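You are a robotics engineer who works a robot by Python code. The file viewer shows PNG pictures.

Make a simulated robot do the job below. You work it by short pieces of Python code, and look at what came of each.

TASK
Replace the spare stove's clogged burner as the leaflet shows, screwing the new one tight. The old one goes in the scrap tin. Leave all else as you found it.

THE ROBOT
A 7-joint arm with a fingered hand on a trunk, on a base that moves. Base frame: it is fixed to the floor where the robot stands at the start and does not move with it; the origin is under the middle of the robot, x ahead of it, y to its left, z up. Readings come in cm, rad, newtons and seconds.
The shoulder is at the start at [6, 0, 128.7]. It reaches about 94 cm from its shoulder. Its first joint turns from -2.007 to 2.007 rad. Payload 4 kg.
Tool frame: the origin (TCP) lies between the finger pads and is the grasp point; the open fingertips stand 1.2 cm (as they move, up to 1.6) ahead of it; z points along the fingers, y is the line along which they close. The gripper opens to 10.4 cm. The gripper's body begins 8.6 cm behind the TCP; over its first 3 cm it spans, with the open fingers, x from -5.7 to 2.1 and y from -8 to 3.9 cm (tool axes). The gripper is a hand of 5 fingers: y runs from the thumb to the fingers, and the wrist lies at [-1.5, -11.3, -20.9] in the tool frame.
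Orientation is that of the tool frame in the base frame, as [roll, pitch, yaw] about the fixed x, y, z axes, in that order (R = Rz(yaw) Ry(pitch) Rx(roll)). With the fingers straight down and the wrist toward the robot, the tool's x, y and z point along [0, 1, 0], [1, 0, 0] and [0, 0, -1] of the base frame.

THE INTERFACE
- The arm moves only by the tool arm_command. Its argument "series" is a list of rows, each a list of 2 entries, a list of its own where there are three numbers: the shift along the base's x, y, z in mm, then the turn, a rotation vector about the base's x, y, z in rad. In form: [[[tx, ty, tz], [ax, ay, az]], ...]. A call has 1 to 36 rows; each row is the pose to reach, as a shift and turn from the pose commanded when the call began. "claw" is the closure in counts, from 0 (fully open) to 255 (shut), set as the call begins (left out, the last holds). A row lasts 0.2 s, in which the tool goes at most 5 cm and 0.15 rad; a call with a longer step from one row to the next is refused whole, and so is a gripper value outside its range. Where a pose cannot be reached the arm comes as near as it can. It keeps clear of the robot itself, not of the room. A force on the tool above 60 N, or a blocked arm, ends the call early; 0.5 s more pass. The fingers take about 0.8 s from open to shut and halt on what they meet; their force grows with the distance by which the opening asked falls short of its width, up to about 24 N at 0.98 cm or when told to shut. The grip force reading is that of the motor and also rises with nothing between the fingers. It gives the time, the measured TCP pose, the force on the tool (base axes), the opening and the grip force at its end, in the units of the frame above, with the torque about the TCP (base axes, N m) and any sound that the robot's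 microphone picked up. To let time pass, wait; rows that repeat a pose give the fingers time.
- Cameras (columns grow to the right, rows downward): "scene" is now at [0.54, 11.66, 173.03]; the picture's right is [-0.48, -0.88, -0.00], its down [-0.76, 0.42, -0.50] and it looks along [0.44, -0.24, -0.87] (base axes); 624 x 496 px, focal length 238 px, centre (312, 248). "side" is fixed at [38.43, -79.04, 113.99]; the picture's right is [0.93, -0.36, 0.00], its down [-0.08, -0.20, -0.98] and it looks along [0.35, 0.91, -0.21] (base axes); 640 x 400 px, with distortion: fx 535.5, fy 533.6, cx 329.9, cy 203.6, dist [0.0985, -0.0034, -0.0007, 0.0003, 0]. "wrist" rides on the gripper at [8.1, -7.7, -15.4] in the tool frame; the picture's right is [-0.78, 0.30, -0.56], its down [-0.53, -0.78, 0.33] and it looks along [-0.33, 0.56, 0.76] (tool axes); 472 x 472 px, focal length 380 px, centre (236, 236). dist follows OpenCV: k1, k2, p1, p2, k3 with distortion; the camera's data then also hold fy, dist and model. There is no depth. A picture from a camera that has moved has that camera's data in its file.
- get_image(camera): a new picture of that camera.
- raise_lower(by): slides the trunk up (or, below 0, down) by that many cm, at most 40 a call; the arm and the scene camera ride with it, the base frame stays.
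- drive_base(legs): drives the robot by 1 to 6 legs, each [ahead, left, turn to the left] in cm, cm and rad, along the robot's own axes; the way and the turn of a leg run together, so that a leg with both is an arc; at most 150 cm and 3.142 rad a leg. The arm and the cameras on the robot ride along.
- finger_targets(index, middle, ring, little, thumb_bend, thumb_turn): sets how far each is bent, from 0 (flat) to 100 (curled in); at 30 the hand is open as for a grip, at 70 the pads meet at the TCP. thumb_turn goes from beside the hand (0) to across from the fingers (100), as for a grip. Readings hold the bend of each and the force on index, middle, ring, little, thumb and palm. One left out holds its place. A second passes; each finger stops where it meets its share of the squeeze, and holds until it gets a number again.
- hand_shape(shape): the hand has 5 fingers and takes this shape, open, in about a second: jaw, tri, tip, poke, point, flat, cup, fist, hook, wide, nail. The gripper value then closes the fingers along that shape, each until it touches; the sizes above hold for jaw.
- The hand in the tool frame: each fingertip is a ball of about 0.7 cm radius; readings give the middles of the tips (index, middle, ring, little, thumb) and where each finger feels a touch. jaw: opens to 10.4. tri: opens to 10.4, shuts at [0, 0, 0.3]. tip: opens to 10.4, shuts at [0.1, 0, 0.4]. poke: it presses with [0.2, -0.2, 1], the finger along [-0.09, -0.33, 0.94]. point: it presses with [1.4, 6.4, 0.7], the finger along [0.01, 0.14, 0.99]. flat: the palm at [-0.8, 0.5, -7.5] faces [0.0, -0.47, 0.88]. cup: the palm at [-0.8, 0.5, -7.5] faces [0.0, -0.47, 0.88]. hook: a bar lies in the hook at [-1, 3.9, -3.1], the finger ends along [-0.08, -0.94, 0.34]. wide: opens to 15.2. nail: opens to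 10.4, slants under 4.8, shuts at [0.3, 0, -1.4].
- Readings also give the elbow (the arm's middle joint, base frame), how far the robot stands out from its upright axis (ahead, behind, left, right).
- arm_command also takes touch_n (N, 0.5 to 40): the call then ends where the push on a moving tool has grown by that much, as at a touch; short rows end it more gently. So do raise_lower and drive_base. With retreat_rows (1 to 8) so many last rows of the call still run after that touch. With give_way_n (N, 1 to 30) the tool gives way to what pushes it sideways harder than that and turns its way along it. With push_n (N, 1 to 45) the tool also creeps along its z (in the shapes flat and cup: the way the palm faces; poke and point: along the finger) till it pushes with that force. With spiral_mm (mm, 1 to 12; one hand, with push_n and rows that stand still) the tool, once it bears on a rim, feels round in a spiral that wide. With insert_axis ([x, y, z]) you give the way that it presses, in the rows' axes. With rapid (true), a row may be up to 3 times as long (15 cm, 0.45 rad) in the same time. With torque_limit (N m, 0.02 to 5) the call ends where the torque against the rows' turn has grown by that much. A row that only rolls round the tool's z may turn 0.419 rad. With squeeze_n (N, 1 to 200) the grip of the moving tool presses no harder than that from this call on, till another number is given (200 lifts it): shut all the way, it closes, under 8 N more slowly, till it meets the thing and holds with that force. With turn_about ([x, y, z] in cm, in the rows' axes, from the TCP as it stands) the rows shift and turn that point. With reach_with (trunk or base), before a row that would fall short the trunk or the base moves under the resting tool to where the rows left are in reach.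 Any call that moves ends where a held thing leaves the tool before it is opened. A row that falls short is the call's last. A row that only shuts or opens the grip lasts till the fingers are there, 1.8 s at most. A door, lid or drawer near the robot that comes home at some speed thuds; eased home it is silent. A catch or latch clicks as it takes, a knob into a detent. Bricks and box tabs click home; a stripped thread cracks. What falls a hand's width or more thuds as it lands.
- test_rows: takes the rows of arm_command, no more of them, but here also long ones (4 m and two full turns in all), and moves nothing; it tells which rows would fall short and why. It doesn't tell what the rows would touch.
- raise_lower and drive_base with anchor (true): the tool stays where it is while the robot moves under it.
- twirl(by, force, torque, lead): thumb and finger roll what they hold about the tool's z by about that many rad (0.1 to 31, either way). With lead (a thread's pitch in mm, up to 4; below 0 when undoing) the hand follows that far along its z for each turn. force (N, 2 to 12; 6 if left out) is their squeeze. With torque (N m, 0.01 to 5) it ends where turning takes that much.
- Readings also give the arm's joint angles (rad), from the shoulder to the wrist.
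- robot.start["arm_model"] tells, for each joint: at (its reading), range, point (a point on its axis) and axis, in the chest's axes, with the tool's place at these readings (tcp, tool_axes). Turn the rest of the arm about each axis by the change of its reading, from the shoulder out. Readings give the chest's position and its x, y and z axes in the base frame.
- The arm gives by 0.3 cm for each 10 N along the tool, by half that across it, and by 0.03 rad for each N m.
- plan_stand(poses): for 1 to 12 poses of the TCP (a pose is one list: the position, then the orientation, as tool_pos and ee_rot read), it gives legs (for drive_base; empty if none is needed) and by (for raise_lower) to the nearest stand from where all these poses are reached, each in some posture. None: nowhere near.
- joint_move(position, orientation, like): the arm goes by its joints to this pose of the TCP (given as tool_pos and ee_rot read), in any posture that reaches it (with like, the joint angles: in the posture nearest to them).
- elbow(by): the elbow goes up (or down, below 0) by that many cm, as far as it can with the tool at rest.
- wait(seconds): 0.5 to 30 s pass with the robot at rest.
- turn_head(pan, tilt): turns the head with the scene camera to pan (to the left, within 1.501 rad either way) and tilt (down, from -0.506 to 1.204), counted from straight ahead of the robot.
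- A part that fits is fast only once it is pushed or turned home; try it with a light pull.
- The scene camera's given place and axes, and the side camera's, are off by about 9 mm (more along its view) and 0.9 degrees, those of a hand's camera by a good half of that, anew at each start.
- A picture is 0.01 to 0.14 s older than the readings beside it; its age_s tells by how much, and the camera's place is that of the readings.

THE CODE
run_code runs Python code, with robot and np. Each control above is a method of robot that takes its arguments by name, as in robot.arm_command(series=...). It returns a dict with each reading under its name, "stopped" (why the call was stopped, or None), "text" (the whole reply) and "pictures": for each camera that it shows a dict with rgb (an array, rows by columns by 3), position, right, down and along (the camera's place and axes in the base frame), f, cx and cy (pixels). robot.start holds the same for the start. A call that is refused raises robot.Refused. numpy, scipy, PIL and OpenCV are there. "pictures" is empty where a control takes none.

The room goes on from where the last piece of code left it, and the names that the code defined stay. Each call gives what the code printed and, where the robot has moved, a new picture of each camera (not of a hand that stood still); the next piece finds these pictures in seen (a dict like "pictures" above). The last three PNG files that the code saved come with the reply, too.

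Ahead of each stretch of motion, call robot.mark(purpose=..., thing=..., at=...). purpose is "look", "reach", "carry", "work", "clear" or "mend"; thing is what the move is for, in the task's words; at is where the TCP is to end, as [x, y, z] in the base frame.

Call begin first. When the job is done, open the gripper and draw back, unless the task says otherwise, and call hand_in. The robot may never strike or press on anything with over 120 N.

Request:
begin()

```text
The code runs in /workdir/runs/start0.
time: 0.0
tool_pos: [36.17, -28.67, 104.07]
ee_rot: [3.141, 0.0, 1.57]
contact_force: [-0.8, -0.2, 0.3]
wrist_torque: [-0.02, -0.01, 0.01]
gripper_width: 10.35
grasp_force: 0.0
shape: jaw
bend: [30.0, 30.0, 30.0, 30.0, 30.0, 97.0]
finger forces: [0.0, 0.1, 0.0, 0.1, 0.0, 0.0]
fingertips: [[0.62, 5.78, 0.21], [-1.03, 5.9, 0.4], [-2.74, 5.86, 0.03], [-4.23, 5.68, -1.91], [0.03, -5.89, 0.13]]
joint angles: [1.203, 0.653, 0.218, 2.073, -1.749, -0.426, 0.789]
elbow: [13.97, -19.9, 156.63]
trunk travel left (down, up): [-86.7, 12.3]
robot x, y, heading: [0.24, -0.31, 0.001]
stands out: [43.7, 27.6, 27.6, 36.1]
chest position: [0.1, -0.11, 128.66]
chest axes: [[1.0, 0.0, -0.0007], [0.0, 1.0, 0.0006], [0.0007, -0.0006, 1.0]]
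head pan, tilt: [-0.501, 1.045]
at 0 s; pictures: scene, wrist, side
```

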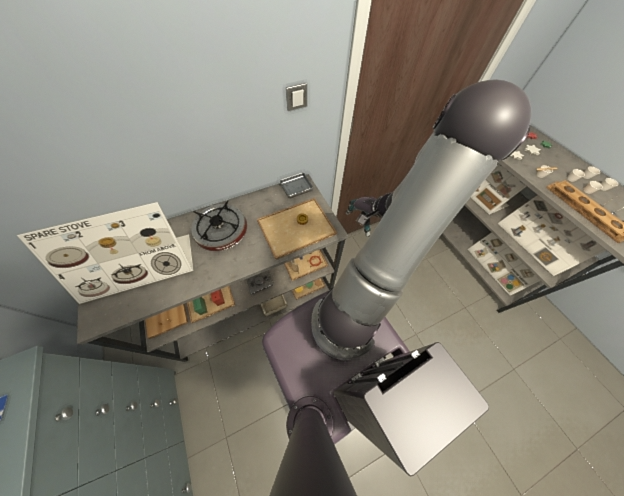

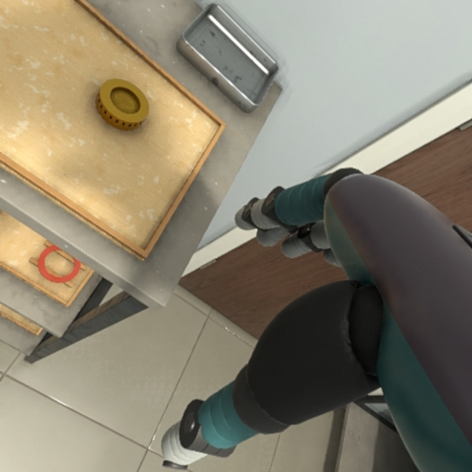

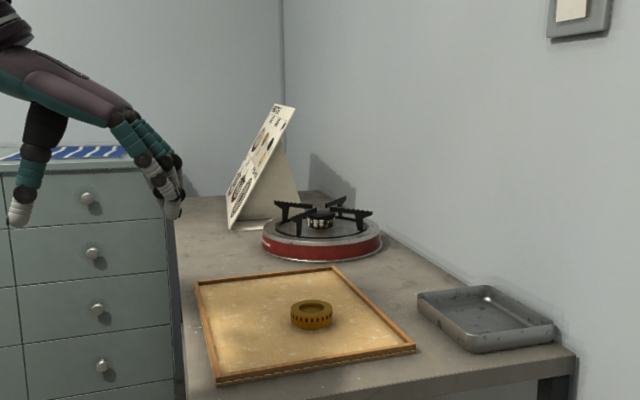

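```python
from PIL import Image
import cv2
print(robot.start.keys())
for k,v in robot.start['pictures'].items():
    print(k,{a:b for a,b in v.items() if a!='rgb'})
def crop(p,box,s,name):
    im=Image.fromarray(p['rgb'] if isinstance(p,dict) else p).crop(box)
    im=im.resize((int(im.width*s),int(im.height*s)),Image.LANCZOS); im.save(name)
P=robot.start['pictures']
crop(P['scene'],(10,190,210,310),6,'a.png')
crop(P['scene'],(180,160,350,270),6,'b.png')
crop(P['side'],(210,90,410,280),5,'c.png')
print(robot.start['arm_model'])
```

```text
dict_keys(['stopped', 'text', 'time', 'tool_pos', 'ee_rot', 'contact_force', 'wrist_torque', 'gripper_width', 'grasp_force', 'shape', 'bend', 'finger forces', 'fingertips', 'joint angles', 'elbow', 'trunk travel left (down, up)', 'robot x, y, heading', 'stands out', 'chest position', 'chest axes', 'head pan, tilt', 'pictures', 'arm_model'])
scene {'position': array([  0.54,  11.66, 173.03]), 'right': array([-4.799e-01, -8.773e-01, -2.000e-04]), 'down': array([-0.7592,  0.4154, -0.5011]), 'along': array([ 0.4397, -0.2403, -0.8654]), 'f': 237.5, 'cx': 312.0, 'cy': 248.0, 'age_s': 0.113}
wrist {'position': array([ 28.41, -20.76, 119.43]), 'right': array([ 0.2966, -0.7762,  0.5565]), 'down': array([-0.7772, -0.5347, -0.3317]), 'along': array([ 0.5551, -0.3341, -0.7617]), 'f': 380.0, 'cx': 236.0, 'cy': 236.0, 'age_s': 0.101}
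side {'position': array([ 38.43, -79.04, 113.99]), 'right': array([ 0.9329, -0.3602,  0.    ]), 'down': array([-0.0769, -0.1991, -0.977 ]), 'along': array([ 0.3519,  0.9114, -0.2135]), 'f': 535.5, 'cx': 329.9, 'cy': 203.6, 'fy': 533.6, 'dist': array([ 0.0985, -0.0034, -0.0007,  0.0003,  0.    ]), 'model': 'radial', 'age_s': 0.097}
{'at': [1.20288, 0.6531, 0.21747, 2.07293, -1.74917, -0.42621, 0.78924], 'range': [[-1.95477, 1.95477], [-0.31416, 2.70526], [-2.56563, 2.56563], [0.03491, 2.6529], [-2.86234, 2.86234], [-2.00713, 2.00713], [-3.00197, 3.00197]], 'point': [[5.92, 0.07, -9.98], [5.91, 0.08, 0.02], [8.2, -5.87, 8.36], [13.54, -19.75, 27.83], [17.08, -23.04, 17.73], [24.61, -30.04, -3.74], [28.83, -30.04, -9.32]], 'axis': [[0.0007, -0.0006, -1.0], [0.9331, 0.3596, 0.0004], [0.2179, -0.5665, 0.7947], [0.8495, 0.5111, 0.1313], [0.3163, -0.294, -0.9019], [-0.5663, 0.7042, -0.4282], [0.6026, -0.0006, -0.798]], 'slides': [False, False, False, False, False, False, False], 'tcp': [35.98, -28.55, -24.65], 'tool_axes': [[0.0001, 1.0, -0.0007], [1.0, -0.0001, 0.001], [0.001, -0.0007, -1.0]]}
at 0 s; pictures: a.png, b.png, c.png
```

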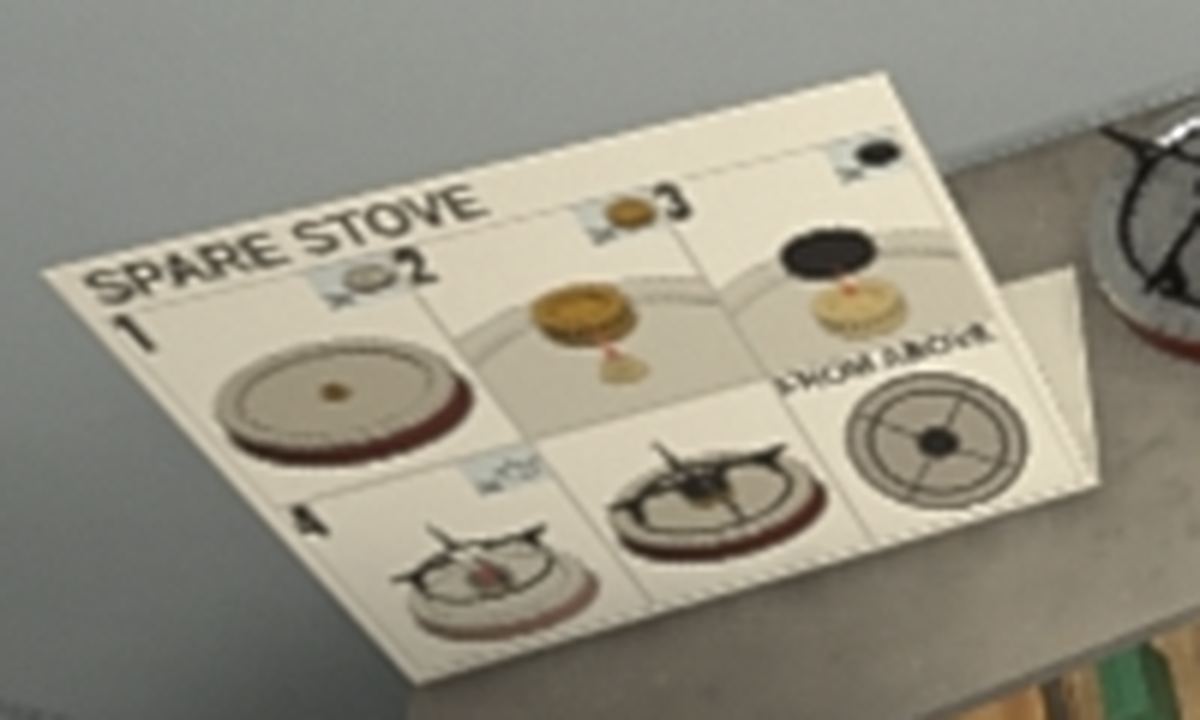

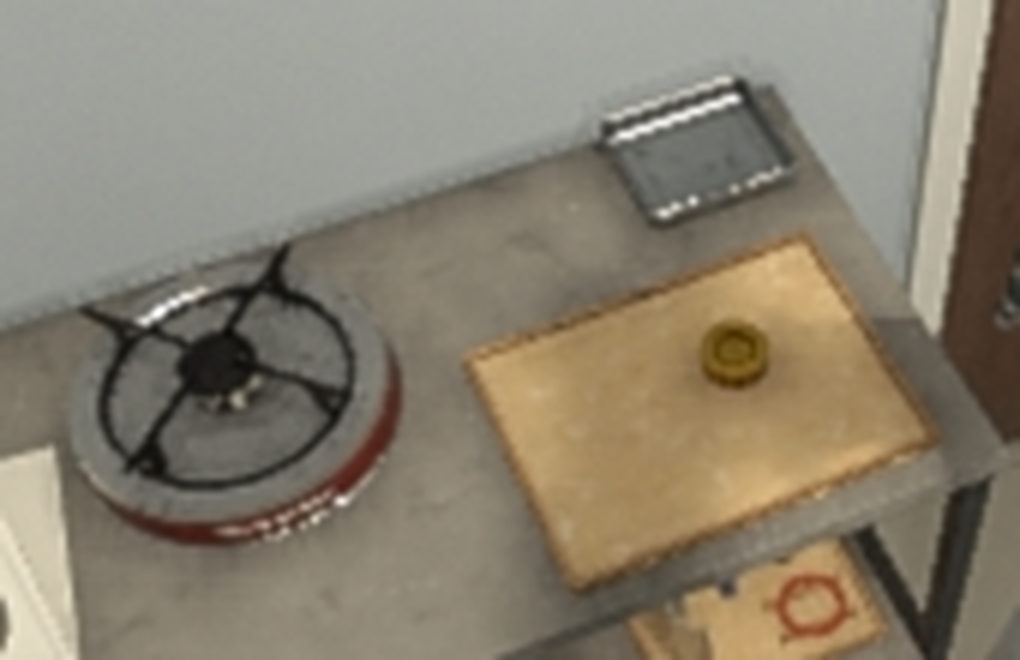

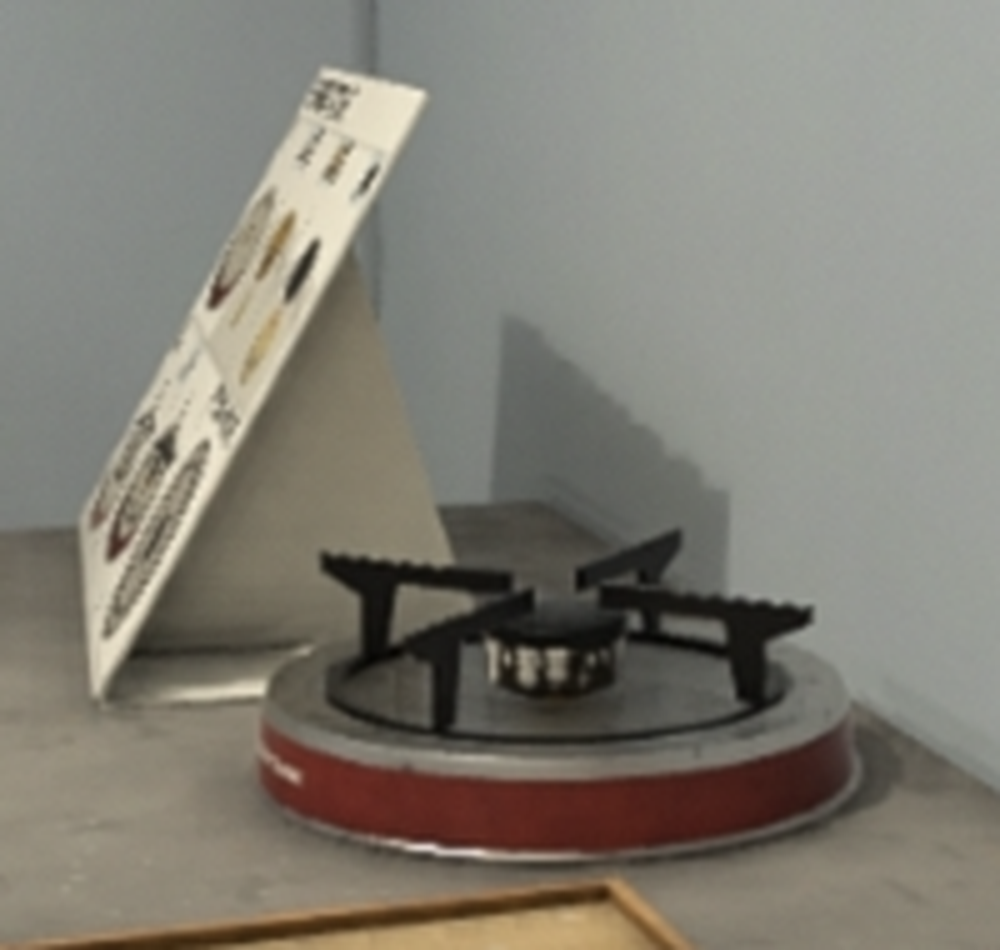

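```python
def ray(p,u,v):
    if 'dist' in p:
        K=np.array([[p['f'],0,p['cx']],[0,p.get('fy',p['f']),p['cy']],[0,0,1.]])
        x,y=cv2.undistortPoints(np.array([[[u,v]]],float),K,np.array(p['dist']))[0,0]
    else:
        x,y=(u-p['cx'])/p['f'],(v-p['cy'])/p['f']
    d=np.array(p['along'])+x*np.array(p['right'])+y*np.array(p['down'])
    return np.array(p['position'],float),d/np.linalg.norm(d)
def proj(p,X):
    X=np.atleast_2d(np.array(X,float))-np.array(p['position'])
    z=X@np.array(p['along']);x=X@np.array(p['right'])/z;y=X@np.array(p['down'])/z
    if 'dist' in p:
        k1,k2,p1,p2,k3=p['dist'];r2=x*x+y*y;r=1+k1*r2+k2*r2**2+k3*r2**3
        x,y=x*r+2*p1*x*y+p2*(r2+2*x*x),y*r+p1*(r2+2*y*y)+2*p2*x*y
    return np.stack([p['cx']+p['f']*x,p['cy']+p.get('fy',p['f'])*y],1)
def onz(p,u,v,z):
    o,d=ray(p,u,v);return o+d*(z-o[2])/d[2]
def tri(*obs):
    A=np.zeros((3,3));b=np.zeros(3);rs=[]
    for p,u,v in obs:
        o,d=ray(p,u,v);M=np.eye(3)-np.outer(d,d);A+=M;b+=M@o;rs.append((o,M))
    X=np.linalg.solve(A,b)
    return X.round(2),[round(float(np.linalg.norm(M@(X-o))),2) for o,M in rs]
def gcrop(p,box,s,name,step=10,gamma=1.0):
    a=p['rgb'] if isinstance(p,dict) else p
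    a=(255*(a/255.)**gamma).astype(np.uint8)
    im=Image.fromarray(a).crop(box); im=im.resize((int(im.width*s),int(im.height*s)),Image.BICUBIC)
    a=np.array(im).copy()
    for u in range((box[0]//step+1)*step,box[2],step):
        x=int((u-box[0]+.5)*s);cv2.line(a,(x,0),(x,8),(255,0,0),1);cv2.putText(a,str(u),(x-12,20),0,0.38,(255,255,0),1)
    for v in range((box[1]//step+1)*step,box[3],step):
        y=int((v-box[1]+.5)*s);cv2.line(a,(0,y),(8,y),(255,0,0),1);cv2.putText(a,str(v),(10,y+4),0,0.38,(255,255,0),1)
    Image.fromarray(a).save(name)
sc,sd,wr=P['scene'],P['side'],P['wrist']
print('new',tri((sc,302.3,218.3),(sd,311.5,307),(wr,124,99)))
print('cap',tri((sc,216.3,220.6),(sd,321,213)))
print('tray corner near right',tri((sc,336,233),(sd,216,381),(wr,147,257)))
print('tray corner far right',tri((sc,314,199),(sd,416,346),(wr,226,125)))
print('tray corner far left',tri((sc,257.5,219.5),(sd,333,266)))
print('tray corner near left',tri((sc,276,258),(sd,195,282)))
print('table corner far right',tri((sc,308.5,174.5),(sd,577,356),(wr,283,88)))
gcrop(sd,(250,185,400,275),8,'a.png',gamma=0.7)
gcrop(sc,(180,190,260,260),12,'b.png',gamma=0.7)
gcrop(wr,(70,0,300,150),5,'c.png')
```

```text
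new (array([ 60.28, -16.58,  85.55]), [0.66, 0.31, 0.58])
cap (array([74.46, 18.42, 89.63]), [0.38, 0.38])
tray corner near right (array([ 46.3 , -27.03,  83.95]), [1.35, 0.48, 1.03])
tray corner far right (array([ 69.3 , -28.09,  83.86]), [0.92, 0.29, 0.97])
tray corner far left (array([70.61,  1.93, 84.31]), [0.43, 0.43])
tray corner near left (array([47.96,  2.66, 84.36]), [0.57, 0.57])
table corner far right (array([ 86.98, -34.36,  82.63]), [0.79, 0.21, 0.9])
at 0 s; pictures: a.png, b.png, c.png
```

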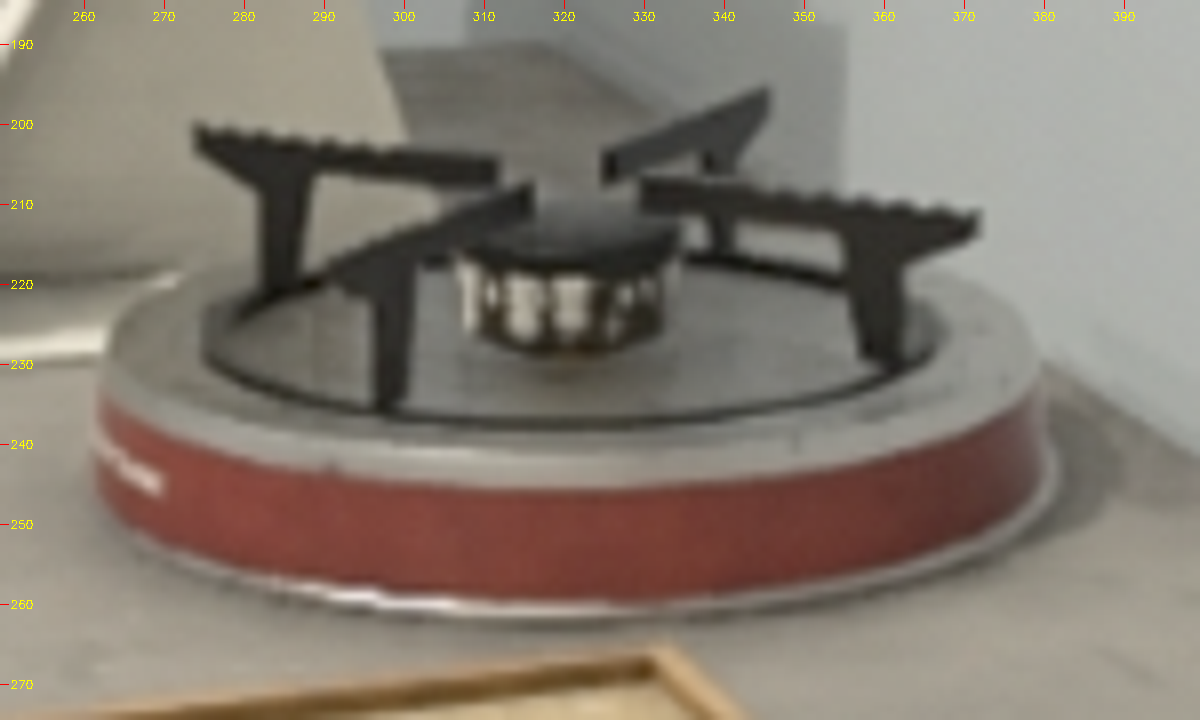

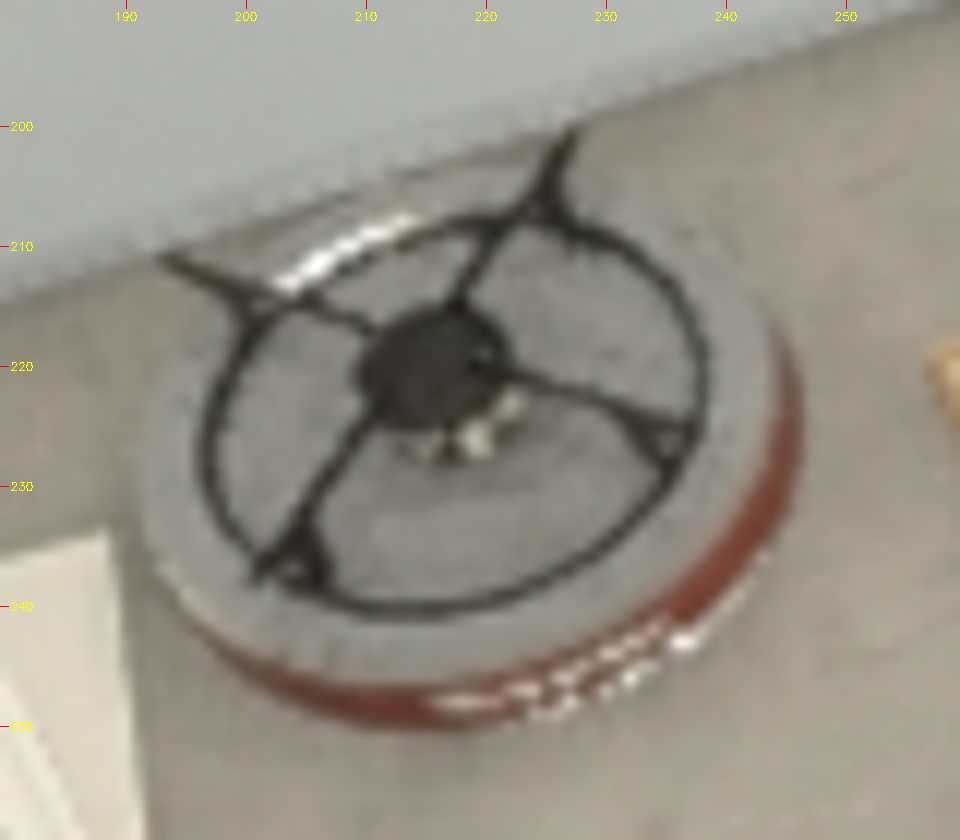

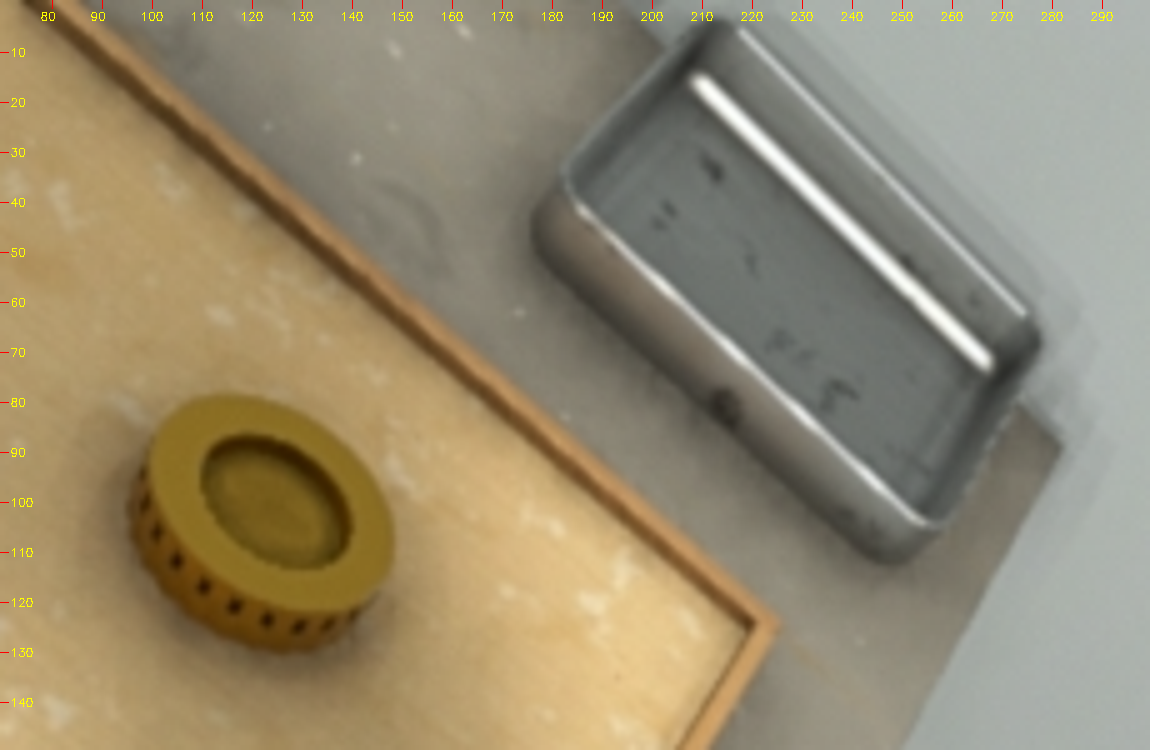

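```python
tips={'-x+y':((201,237.5),(274,200.5)),'+x+y':((193,211),(345.5,195.5)),'+x-y':((227.5,200),(372,211)),'-x-y':((236.5,226),(290.5,218.5))}
for k,(a,b) in tips.items(): print(k,tri((sc,*a),(sd,*b)), onz(sc,*a,92).round(1))
for n,uv in dict(nearedge1=(345,236),nearedge2=(262,269),nearedge3=(78,342),leafR=(193,270),leafL=(79,304),leafback=(189,234)).items(): print(n,onz(sc,*uv,83).round(1))
print('stove edge',[onz(sc,*uv,83).round(1) for uv in [(216,250),(246,228),(235,245)]])
print('tin',tri((sc,289.5,197),(sd,417,293),(wr,183,37)),tri((sc,312.5,188),(sd,470,337),(wr,256,105)),tri((sc,303,172),(sd,555,322),(wr,277,66)),tri((sc,279.5,180),(sd,490,285),(wr,215,2)))
# rectify leaflet
src=np.float32([[16.5,235],[157,201.5],[193,270.5],[79,304]])
H=cv2.getPerspectiveTransform(src,np.float32([[0,0],[1200,0],[1200,900],[0,900]]))
ims=[robot.get_image(camera='scene') for i in range(8)]
print(ims[0].keys())
avg=np.mean([i['pictures']['scene']['rgb'] for i in ims],0).astype(np.uint8)
Image.fromarray(cv2.warpPerspective(avg,H,(1200,900),flags=cv2.INTER_LANCZOS4)).save('a.png')
crop(avg,(60,160,360,370),4,'b.png')
```

```text
-x+y (array([67.24, 26.29, 91.36]), [0.67, 0.67]) [67.6 26.2 92. ]
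+x+y (array([82.81, 25.65, 91.28]), [0.45, 0.45]) [82.7 25.5 92. ]
+x-y (array([81.83, 10.43, 91.17]), [0.39, 0.39]) [81.6 10.4 92. ]
-x-y (array([66.25, 11.71, 90.9 ]), [0.57, 0.57]) [66.1 11.7 92. ]
nearedge1 [ 44.6 -29.4  83. ]
nearedge2 [47.4  9.8 83. ]
nearedge3 [52.4 78.4 83. ]
leafR [60.8 35.1 83. ]
leafL [67.5 77.4 83. ]
leafback [79.5 32.1 83. ]
stove edge [array([65.5, 23.9, 83. ]), array([70.2,  8.2, 83. ]), array([63.9, 15.7, 83. ])]
tin (array([ 75.44, -17.36,  85.47]), [0.53, 0.21, 0.64]) (array([ 75.09, -30.39,  85.15]), [0.89, 0.29, 0.95]) (array([ 86.82, -31.04,  85.39]), [0.85, 0.32, 0.94]) (array([ 87.64, -17.81,  85.4 ]), [0.69, 0.4, 0.77])
dict_keys(['stopped', 'text', 'taken', 'pictures'])
at 0 s; pictures: a.png, b.png
```

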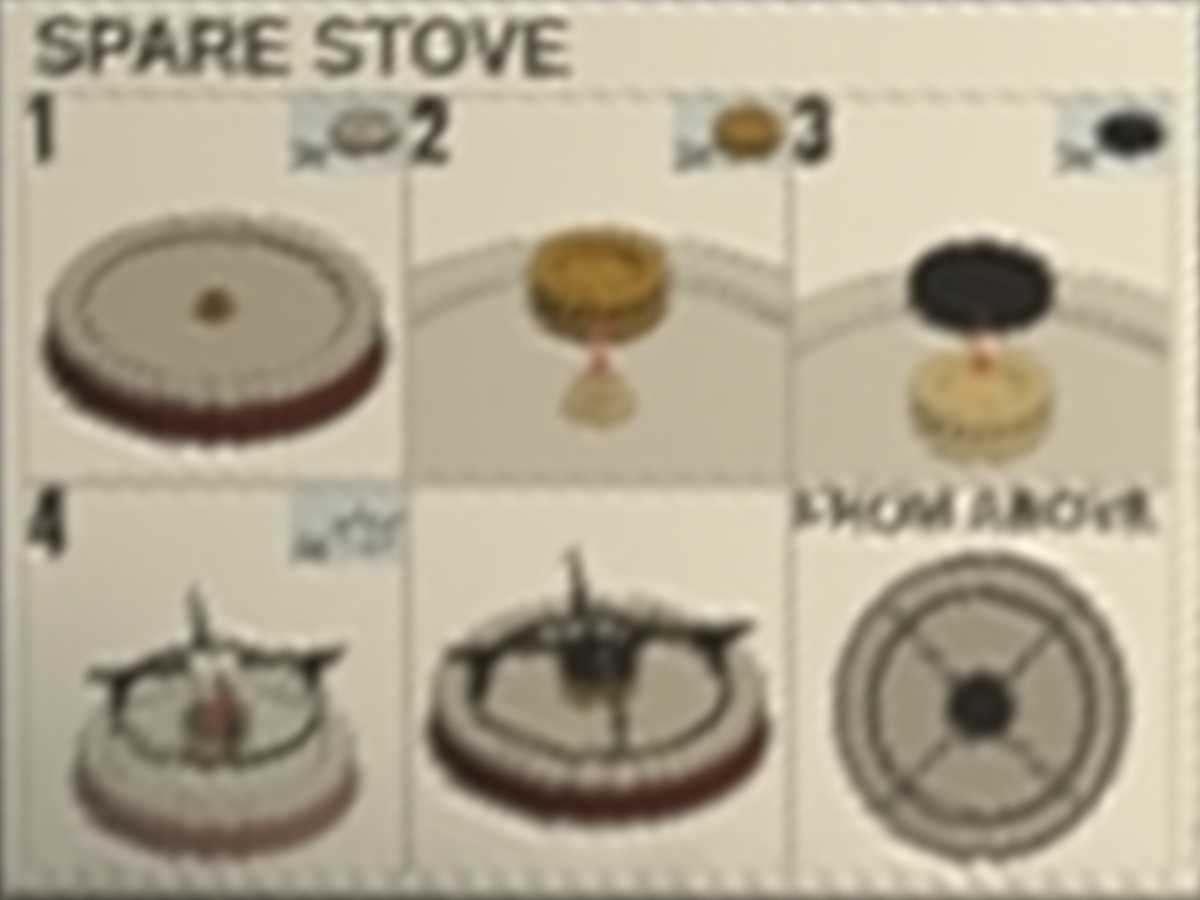

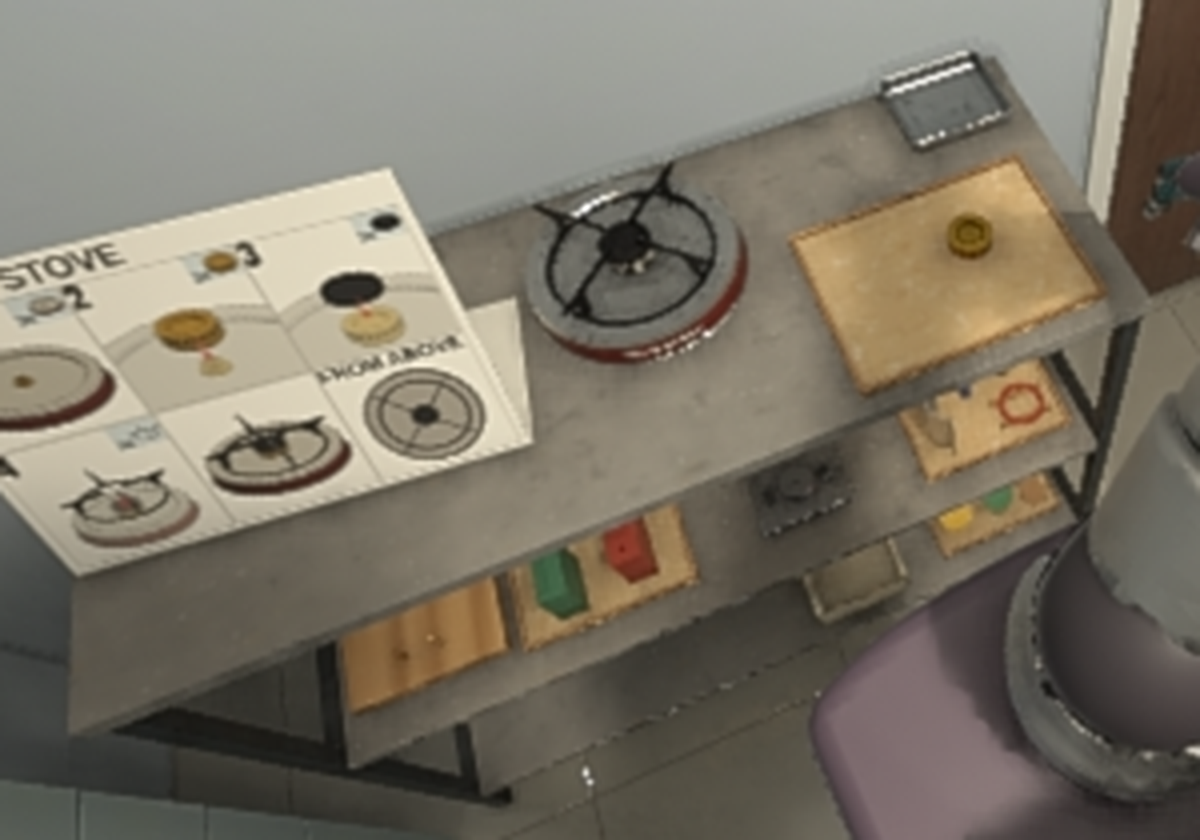

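```python
from scipy.spatial.transform import Rotation as Rot, Slerp
def Rdown(deg): # fingers down, tool y heading deg from base +x
    return Rot.from_euler('xyz',[np.pi,0,np.pi/2+np.radians(deg)])
def pose(p,deg): return list(map(float,p))+[np.pi,0,float(np.pi/2+np.radians(deg))]
S=robot.start
def trow(p,deg,st=None):
    st=st or S
    d=(np.array(p)-np.array(st['tool_pos']))*10
    r=(Rdown(deg)*Rot.from_euler('xyz',st['ee_rot']).inv()).as_rotvec()
    return [d.tolist(),r.tolist()]
for p,deg in [((77.2,15.5,90.5),41),((57,11,86.5),41),((74.5,18.5,88),0),((74.5,18.5,88),-45),((74.5,18.5,88),90),((80,-24,85),0),((60,-16.6,84),0)]:
    print(p,deg,robot.test_rows(series=[trow(p,deg)])['text'])
print(robot.plan_stand(poses=[pose((77.2,15.5,90.5),41),pose((57,11,86.5),41),pose((74.5,18.5,88),-30),pose((74.5,18.5,88),80),pose((80,-24,85),0),pose((60,-16.6,84),0)]))
```

```text
(77.2, 15.5, 90.5) 41 every row is in reach
fingertips at the last pose, as now bent (base frame): [[81.1, 19.8, 90.2], [82.3, 18.6, 90.1], [83.4, 17.3, 90.5], [84.2, 16.1, 92.4], [72.6, 11.7, 90.3]]
(57, 11, 86.5) 41 every row is in reach
fingertips at the last pose, as now bent (base frame): [[60.9, 15.3, 86.2], [62.1, 14.1, 86.1], [63.2, 12.8, 86.5], [64.0, 11.6, 88.4], [52.4, 7.2, 86.3]]
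(74.5, 18.5, 88) 0 every row is in reach
fingertips at the last pose, as now bent (base frame): [[80.2, 19.2, 87.7], [80.3, 17.5, 87.6], [80.3, 15.8, 88.0], [80.1, 14.3, 89.9], [68.5, 18.5, 87.8]]
(74.5, 18.5, 88) -45 every row is in reach
fingertips at the last pose, as now bent (base frame): [[78.9, 14.9, 87.7], [77.8, 13.6, 87.6], [76.6, 12.4, 88.0], [75.4, 11.5, 89.9], [70.2, 22.7, 87.8]]
(74.5, 18.5, 88) 90 would fall short: row 1 (row 1: joint 4 at its end (1 is at the shoulder); short by 2.9 cm and 0.07 rad; no clear posture reaches the last pose from here; it does with the base 10.0 cm ahead and 0.0 to the left; it does with the tool turned by [0.0, -0.524, 0.0] rad about the base axes; with reach_with the robot looks for a place from which the rows are in reach)
fingertips at the last pose, as now bent (base frame): [[73.8, 24.4, 87.7], [75.5, 24.5, 87.6], [77.2, 24.5, 88.0], [78.7, 24.3, 89.9], [74.4, 12.7, 87.8]]
(80, -24, 85) 0 would fall short: row 1 (row 1: joint 4 at its end (1 is at the shoulder); short by 1.4 cm and 0.0 rad; the last pose is in reach with the trunk moved by -5.0 cm; with reach_with the robot looks for a place from which the rows are in reach)
fingertips at the last pose, as now bent (base frame): [[85.7, -23.3, 84.7], [85.8, -25.0, 84.6], [85.8, -26.7, 85.0], [85.6, -28.2, 86.9], [74.0, -24.0, 84.8]]
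(60, -16.6, 84) 0 every row is in reach
fingertips at the last pose, as now bent (base frame): [[65.7, -15.9, 83.7], [65.8, -17.6, 83.6], [65.8, -19.3, 84.0], [65.6, -20.8, 85.9], [54.0, -16.6, 83.8]]
{'stopped': None, 'text': 'legs: [[15.0, 0.0, 0.0]]\nby: -10.0', 'legs': [[15.0, 0.0, 0.0]], 'by': -10.0, 'pictures': {}}
at 0 s; pictures: scene, wrist, side
```

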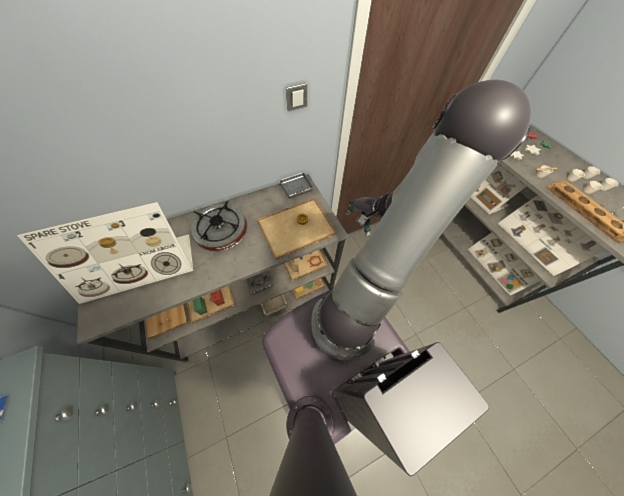

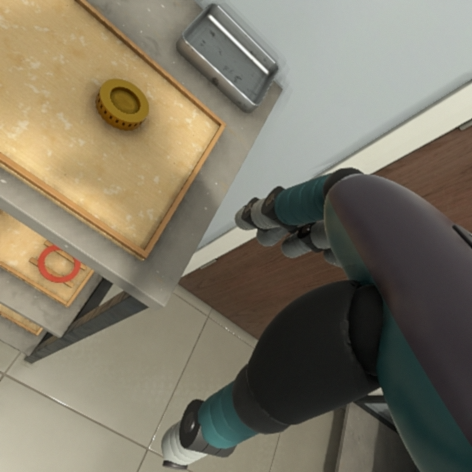

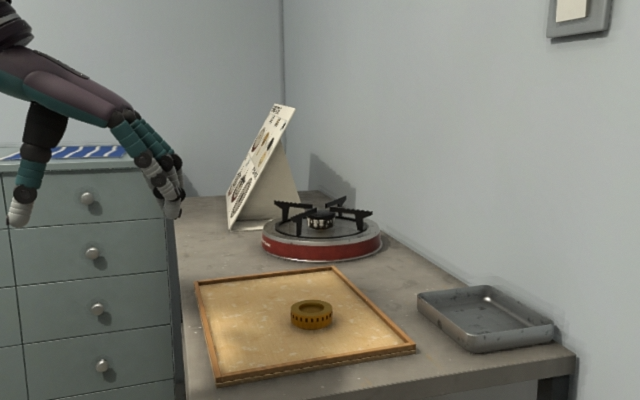

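```python
LOG=[]
class C: pass
G=C(); G.p=np.array(S['tool_pos'],float); G.R=Rot.from_euler('xyz',S['ee_rot']); G.last=S
def sync(r):
    G.p=np.array(r['tool_pos'],float); G.R=Rot.from_euler('xyz',r['ee_rot']); G.last=r
def brief(r):
    ks=['time','stopped','tool_pos','ee_rot','contact_force','wrist_torque','gripper_width','grasp_force','finger forces']
    print(' | '.join(f"{k}:{r.get(k)}" for k in ks))
    for l in r['text'].split('\n'):
        if not any(l.startswith(k) for k in ks+['shape','bend','fingertips','joint angles','elbow','trunk','robot x','stands out','chest','head pan']): print('   >',l)
def rows_for(pts,Rt=None,v=16.,w=0.55,nmin=2,rspan=(0,1),blend=True):
    # smooth path through pts (cm) ; v peak cm/s ; w peak rad/s
    pts=[G.p]+[np.array(p,float) for p in pts]
    Rt=G.R if Rt is None else Rt
    Q=np.array(pts)
    if blend and len(Q)>2:
        for _ in range(4):
            N=[Q[0]]
            for i in range(1,len(Q)-1):
                a,b,c=Q[i-1],Q[i],Q[i+1]
                N+= [b+(a-b)*min(.25,2.5/max(np.linalg.norm(a-b),1e-6)), b+(c-b)*min(.25,2.5/max(np.linalg.norm(c-b),1e-6))]
            Q=np.array(N+[Q[-1]])
    s=np.r_[0,np.cumsum(np.linalg.norm(np.diff(Q,axis=0),axis=1))]; L=s[-1]
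    rv=(Rt*G.R.inv()).as_rotvec(); A=np.linalg.norm(rv)
    n=int(np.ceil(max(nmin,1.5*L/v/.2,1.5*A/w/.2/(rspan[1]-rspan[0]))))
    n=min(n,36)
    rows=[]
    for i in range(1,n+1):
        t=i/n; u=3*t*t-2*t**3
        p=np.array([np.interp(u*L,s,Q[:,k]) for k in range(3)]) if L>1e-6 else Q[-1]
        tr=np.clip((t-rspan[0])/(rspan[1]-rspan[0]),0,1); ur=3*tr*tr-2*tr**3
        rows.append([((p-G.p)*10).tolist(),(rv*ur).tolist()])
    return rows,pts[-1],Rt
def go(pts,Rt=None,v=16.,w=0.55,hold=0,nmin=2,rspan=(0,1),quiet=False,**kw):
    if np.ndim(pts)==1: pts=[pts]
    rows,pe,Re=rows_for(pts,Rt,v,w,nmin,rspan)
    rows=rows+[rows[-1]]*hold
    r=robot.arm_command(series=rows,**kw)
    if r['stopped'] or 'push_n' in kw or 'give_way_n' in kw: sync(r)
    else: G.p,G.R,G.last=pe,Re,r
    LOG.append(r)
    if not quiet: brief(r)
    return r
def snap():
    return {c:robot.get_image(camera=c)['pictures'][c] for c in ('scene','side','wrist')}
robot.mark(purpose='reach',thing='pan support',at=[77.2,15.5,90.5])
r=robot.drive_base(legs=[[9,0,0]]); sync(r); print(r['text'])
V1=snap()
r=go([[66,4,103]],Rdown(32),v=20,claw=140)
print(r['text']); print(r['pictures'].keys())
V2=snap()
```

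```text
time: 1.6
tool_pos: [45.13, -28.7, 103.92]
ee_rot: [-3.14, -0.002, 1.57]
contact_force: [-0.1, -0.3, -0.3]
wrist_torque: [-0.01, 0.0, 0.0]
gripper_width: 10.33
grasp_force: 0.1
shape: jaw
bend: [30.0, 30.0, 30.0, 30.0, 30.0, 97.0]
finger forces: [0.1, 0.0, 0.0, 0.1, 0.0, 0.0]
fingertips: [[0.62, 5.78, 0.21], [-1.03, 5.9, 0.4], [-2.74, 5.86, 0.03], [-4.23, 5.68, -1.91], [0.03, -5.89, 0.13]]
joint angles: [1.201, 0.653, 0.215, 2.072, -1.754, -0.428, 0.796]
elbow: [22.61, -20.01, 156.29]
trunk travel left (down, up): [-86.7, 12.3]
robot x, y, heading: [8.31, 0.15, -0.001]
stands out: [43.8, 27.6, 27.6, 36.1]
chest position: [9.0, -0.08, 128.65]
chest axes: [[1.0, 0.0, -0.0011], [0.0, 1.0, 0.0006], [0.0011, -0.0006, 1.0]]
head pan, tilt: [-0.501, 1.045]
time:6.0 | stopped:None | tool_pos:[65.87, 4.06, 103.12] | ee_rot:[-3.141, 0.002, 2.13] | contact_force:[0.6, -0.2, 0.1] | wrist_torque:[0.04, -0.01, 0.0] | gripper_width:4.67 | grasp_force:0.1 | finger forces:[0.0, 0.0, 0.0, 0.0, 0.0, 0.0]
   > joints allow a turn about the tool's z of: [0.0, 0.0]
time: 6.0
tool_pos: [65.87, 4.06, 103.12]
ee_rot: [-3.141, 0.002, 2.13]
contact_force: [0.6, -0.2, 0.1]
wrist_torque: [0.04, -0.01, 0.0]
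gripper_width: 4.67
grasp_force: 0.1
shape: jaw
bend: [52.0, 52.0, 52.0, 52.0, 52.0, 100.0]
finger forces: [0.0, 0.0, 0.0, 0.0, 0.0, 0.0]
fingertips: [[0.62, 2.98, 0.4], [-1.04, 3.07, 0.39], [-2.69, 3.11, -0.03], [-4.23, 3.24, -1.19], [0.0, -3.1, 0.25]]
joint angles: [0.689, 0.956, 0.801, 1.847, -1.346, 0.154, 0.44]
elbow: [37.13, -18.37, 148.95]
joints allow a turn about the tool's z of: [0.0, 0.0]
trunk travel left (down, up): [-86.7, 12.3]
robot x, y, heading: [8.33, 0.15, -0.001]
stands out: [64.0, 27.6, 27.6, 27.6]
chest position: [9.17, 0.02, 128.56]
chest axes: [[1.0, 0.0, -0.0016], [0.0, 1.0, -0.0001], [0.0016, 0.0001, 1.0]]
head pan, tilt: [-0.501, 1.045]
dict_keys([])
at 6 s; pictures: scene, wrist, side
```

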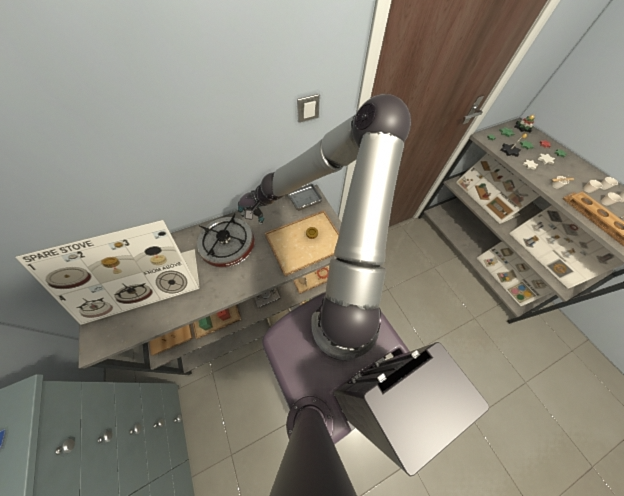

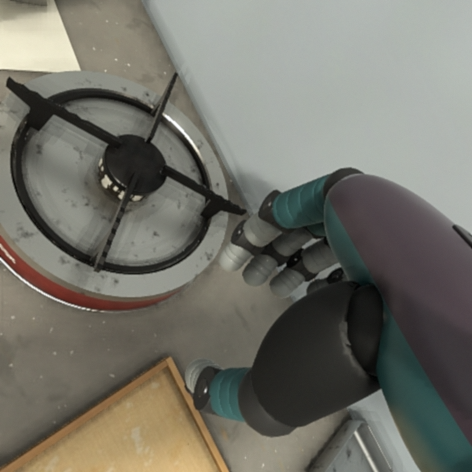

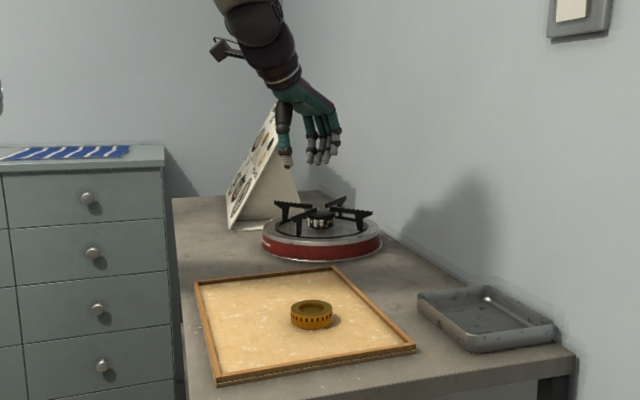

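```python
R2=r
gcrop(V2['wrist'],(0,55,260,315),4.5,'a.png',step=20,gamma=0.7)
gcrop(V2['wrist'],(150,170,350,430),4.5,'b.png',step=20,gamma=0.8)
gcrop(V2['side'],(260,100,380,240),8,'c.png',gamma=0.7)
def tips_base(r):
    return np.array(r['tool_pos'])+Rot.from_euler('xyz',r['ee_rot']).apply(np.array(r['fingertips']))
print(proj(V2['wrist'],tips_base(R2)).round(1)); print(proj(V2['side'],tips_base(R2)).round(1)); print(proj(V2['scene'],tips_base(R2)).round(1))
print(proj(wr,tips_base(S)).round(1)); print(proj(sd,tips_base(S)).round(1))
```

```text
[[239.7 253.4]
 [263.2 267.5]
 [290.  279.7]
 [324.5 286.4]
 [213.5 366.6]]
[[311.9 155. ]
 [320.  155.6]
 [328.  153.8]
 [336.  147.3]
 [291.  158.1]]
[[249.3 216.7]
 [251.8 213.5]
 [254.1 209.7]
 [255.6 204.7]
 [263.7 221.8]]
[[253.7 210.6]
 [273.5 225.8]
 [298.3 239.6]
 [339.5 244.9]
 [188.  430. ]]
[[166.5 197.9]
 [169.7 203.3]
 [170.7 203.1]
 [168.5 184.1]
 [ 15.4 208.5]]
at 6 s; pictures: a.png, b.png, c.png
```

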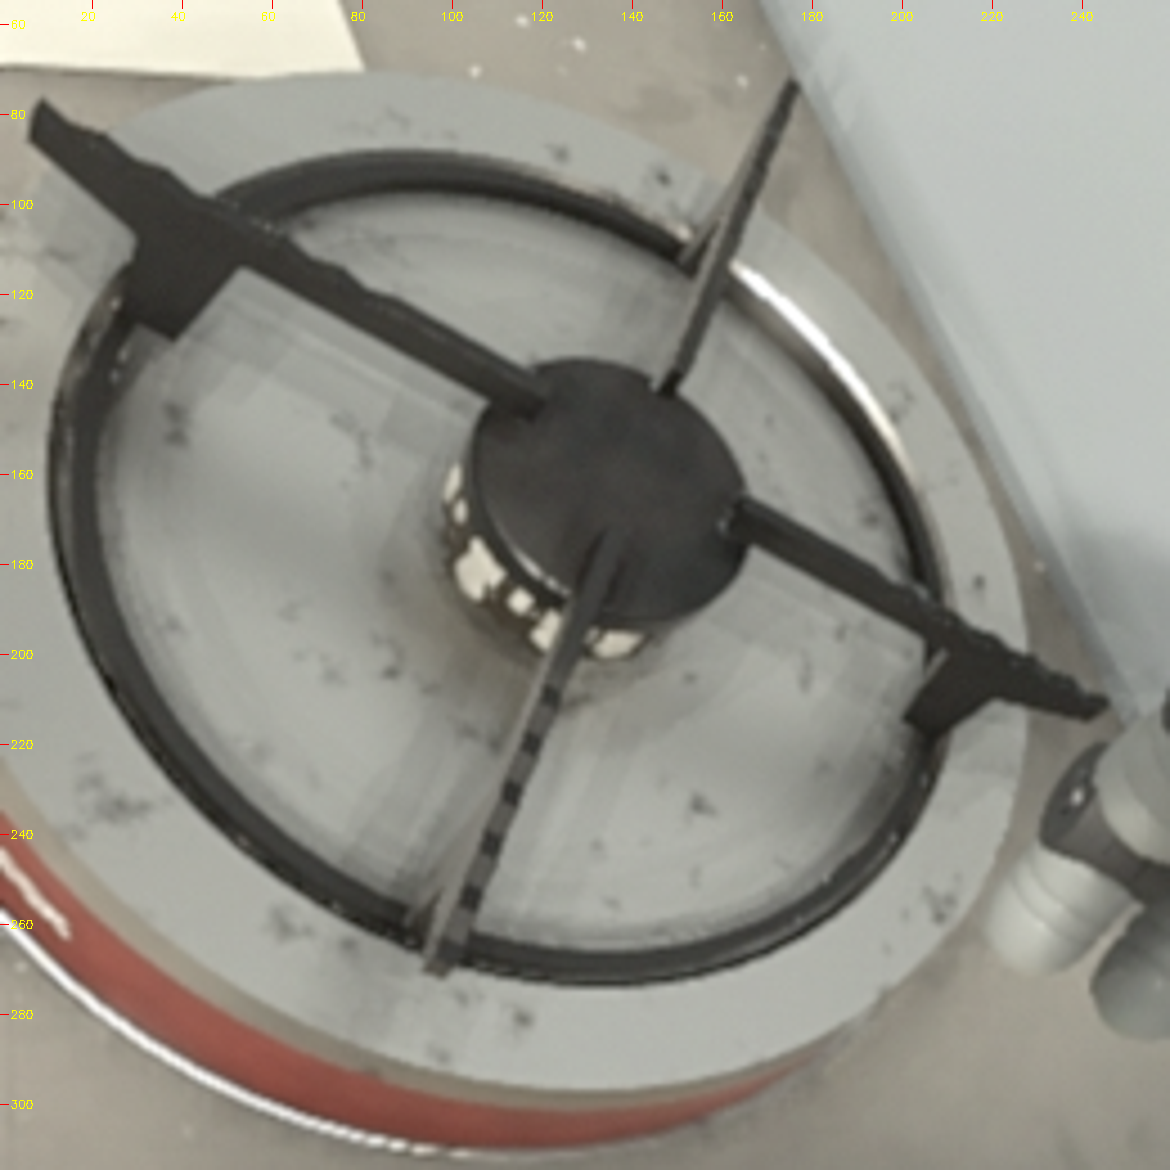

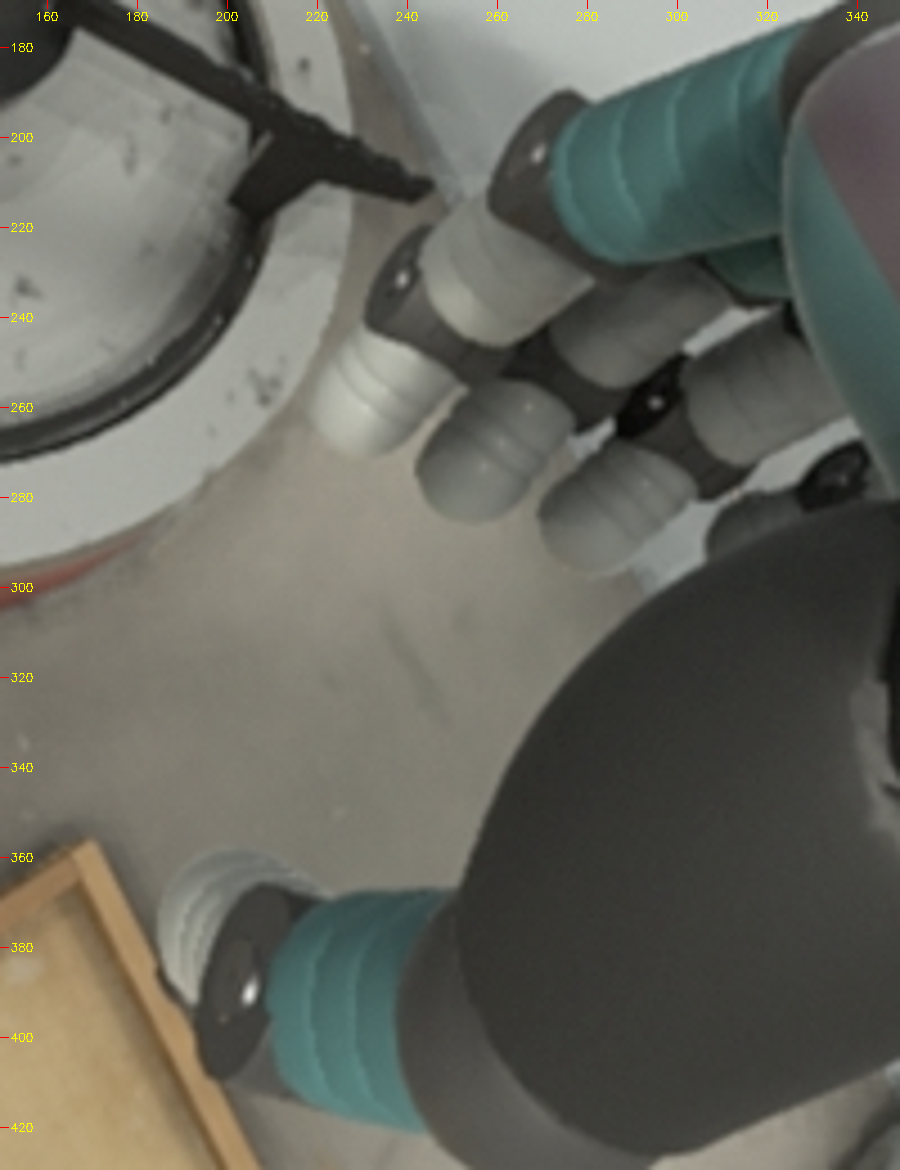

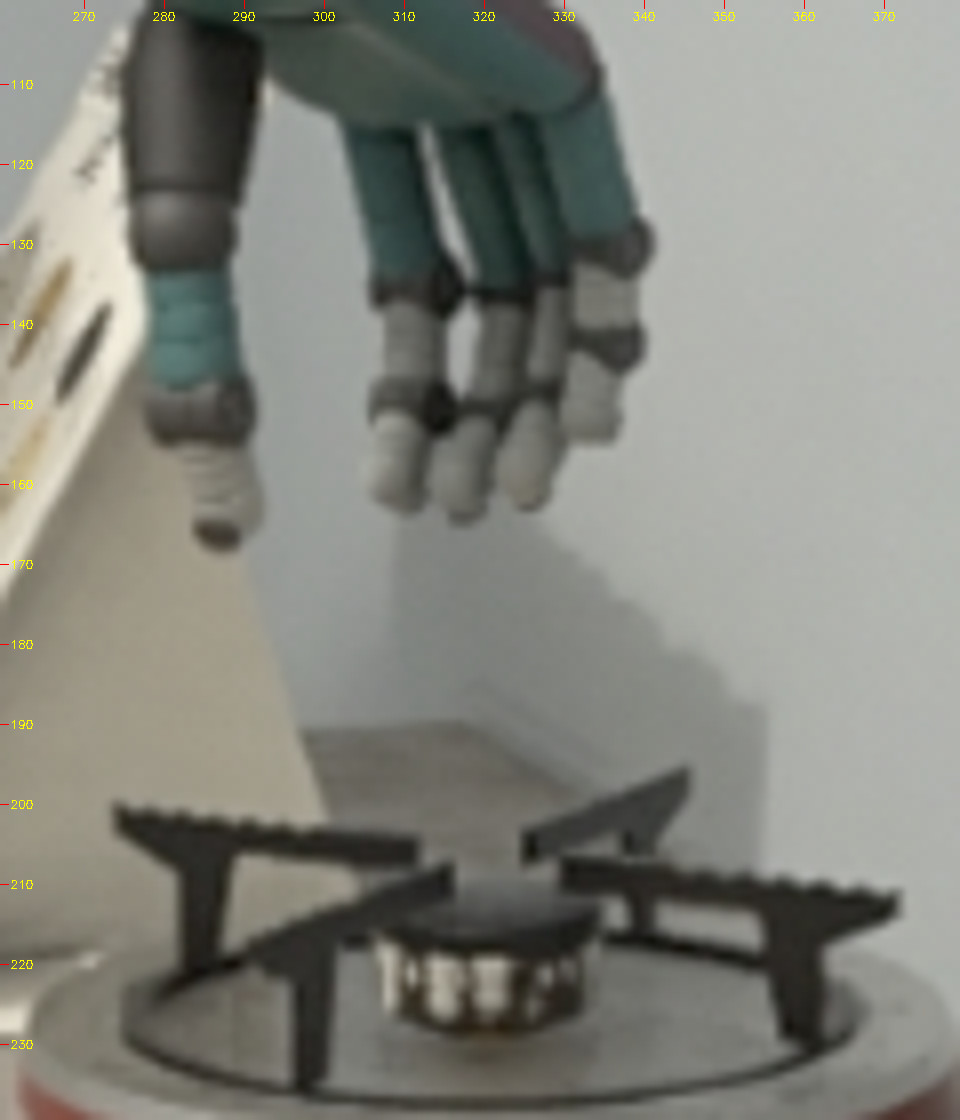

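```python
gcrop(V1['wrist'],(0,0,400,400),3,'a.png',step=20)
gcrop(sd,(185,255,585,395),3.4,'b.png',step=20)
gcrop(wr,(0,0,400,472),2.6,'c.png',step=20)
```

```text
at 6 s; pictures: a.png, b.png, c.png
```

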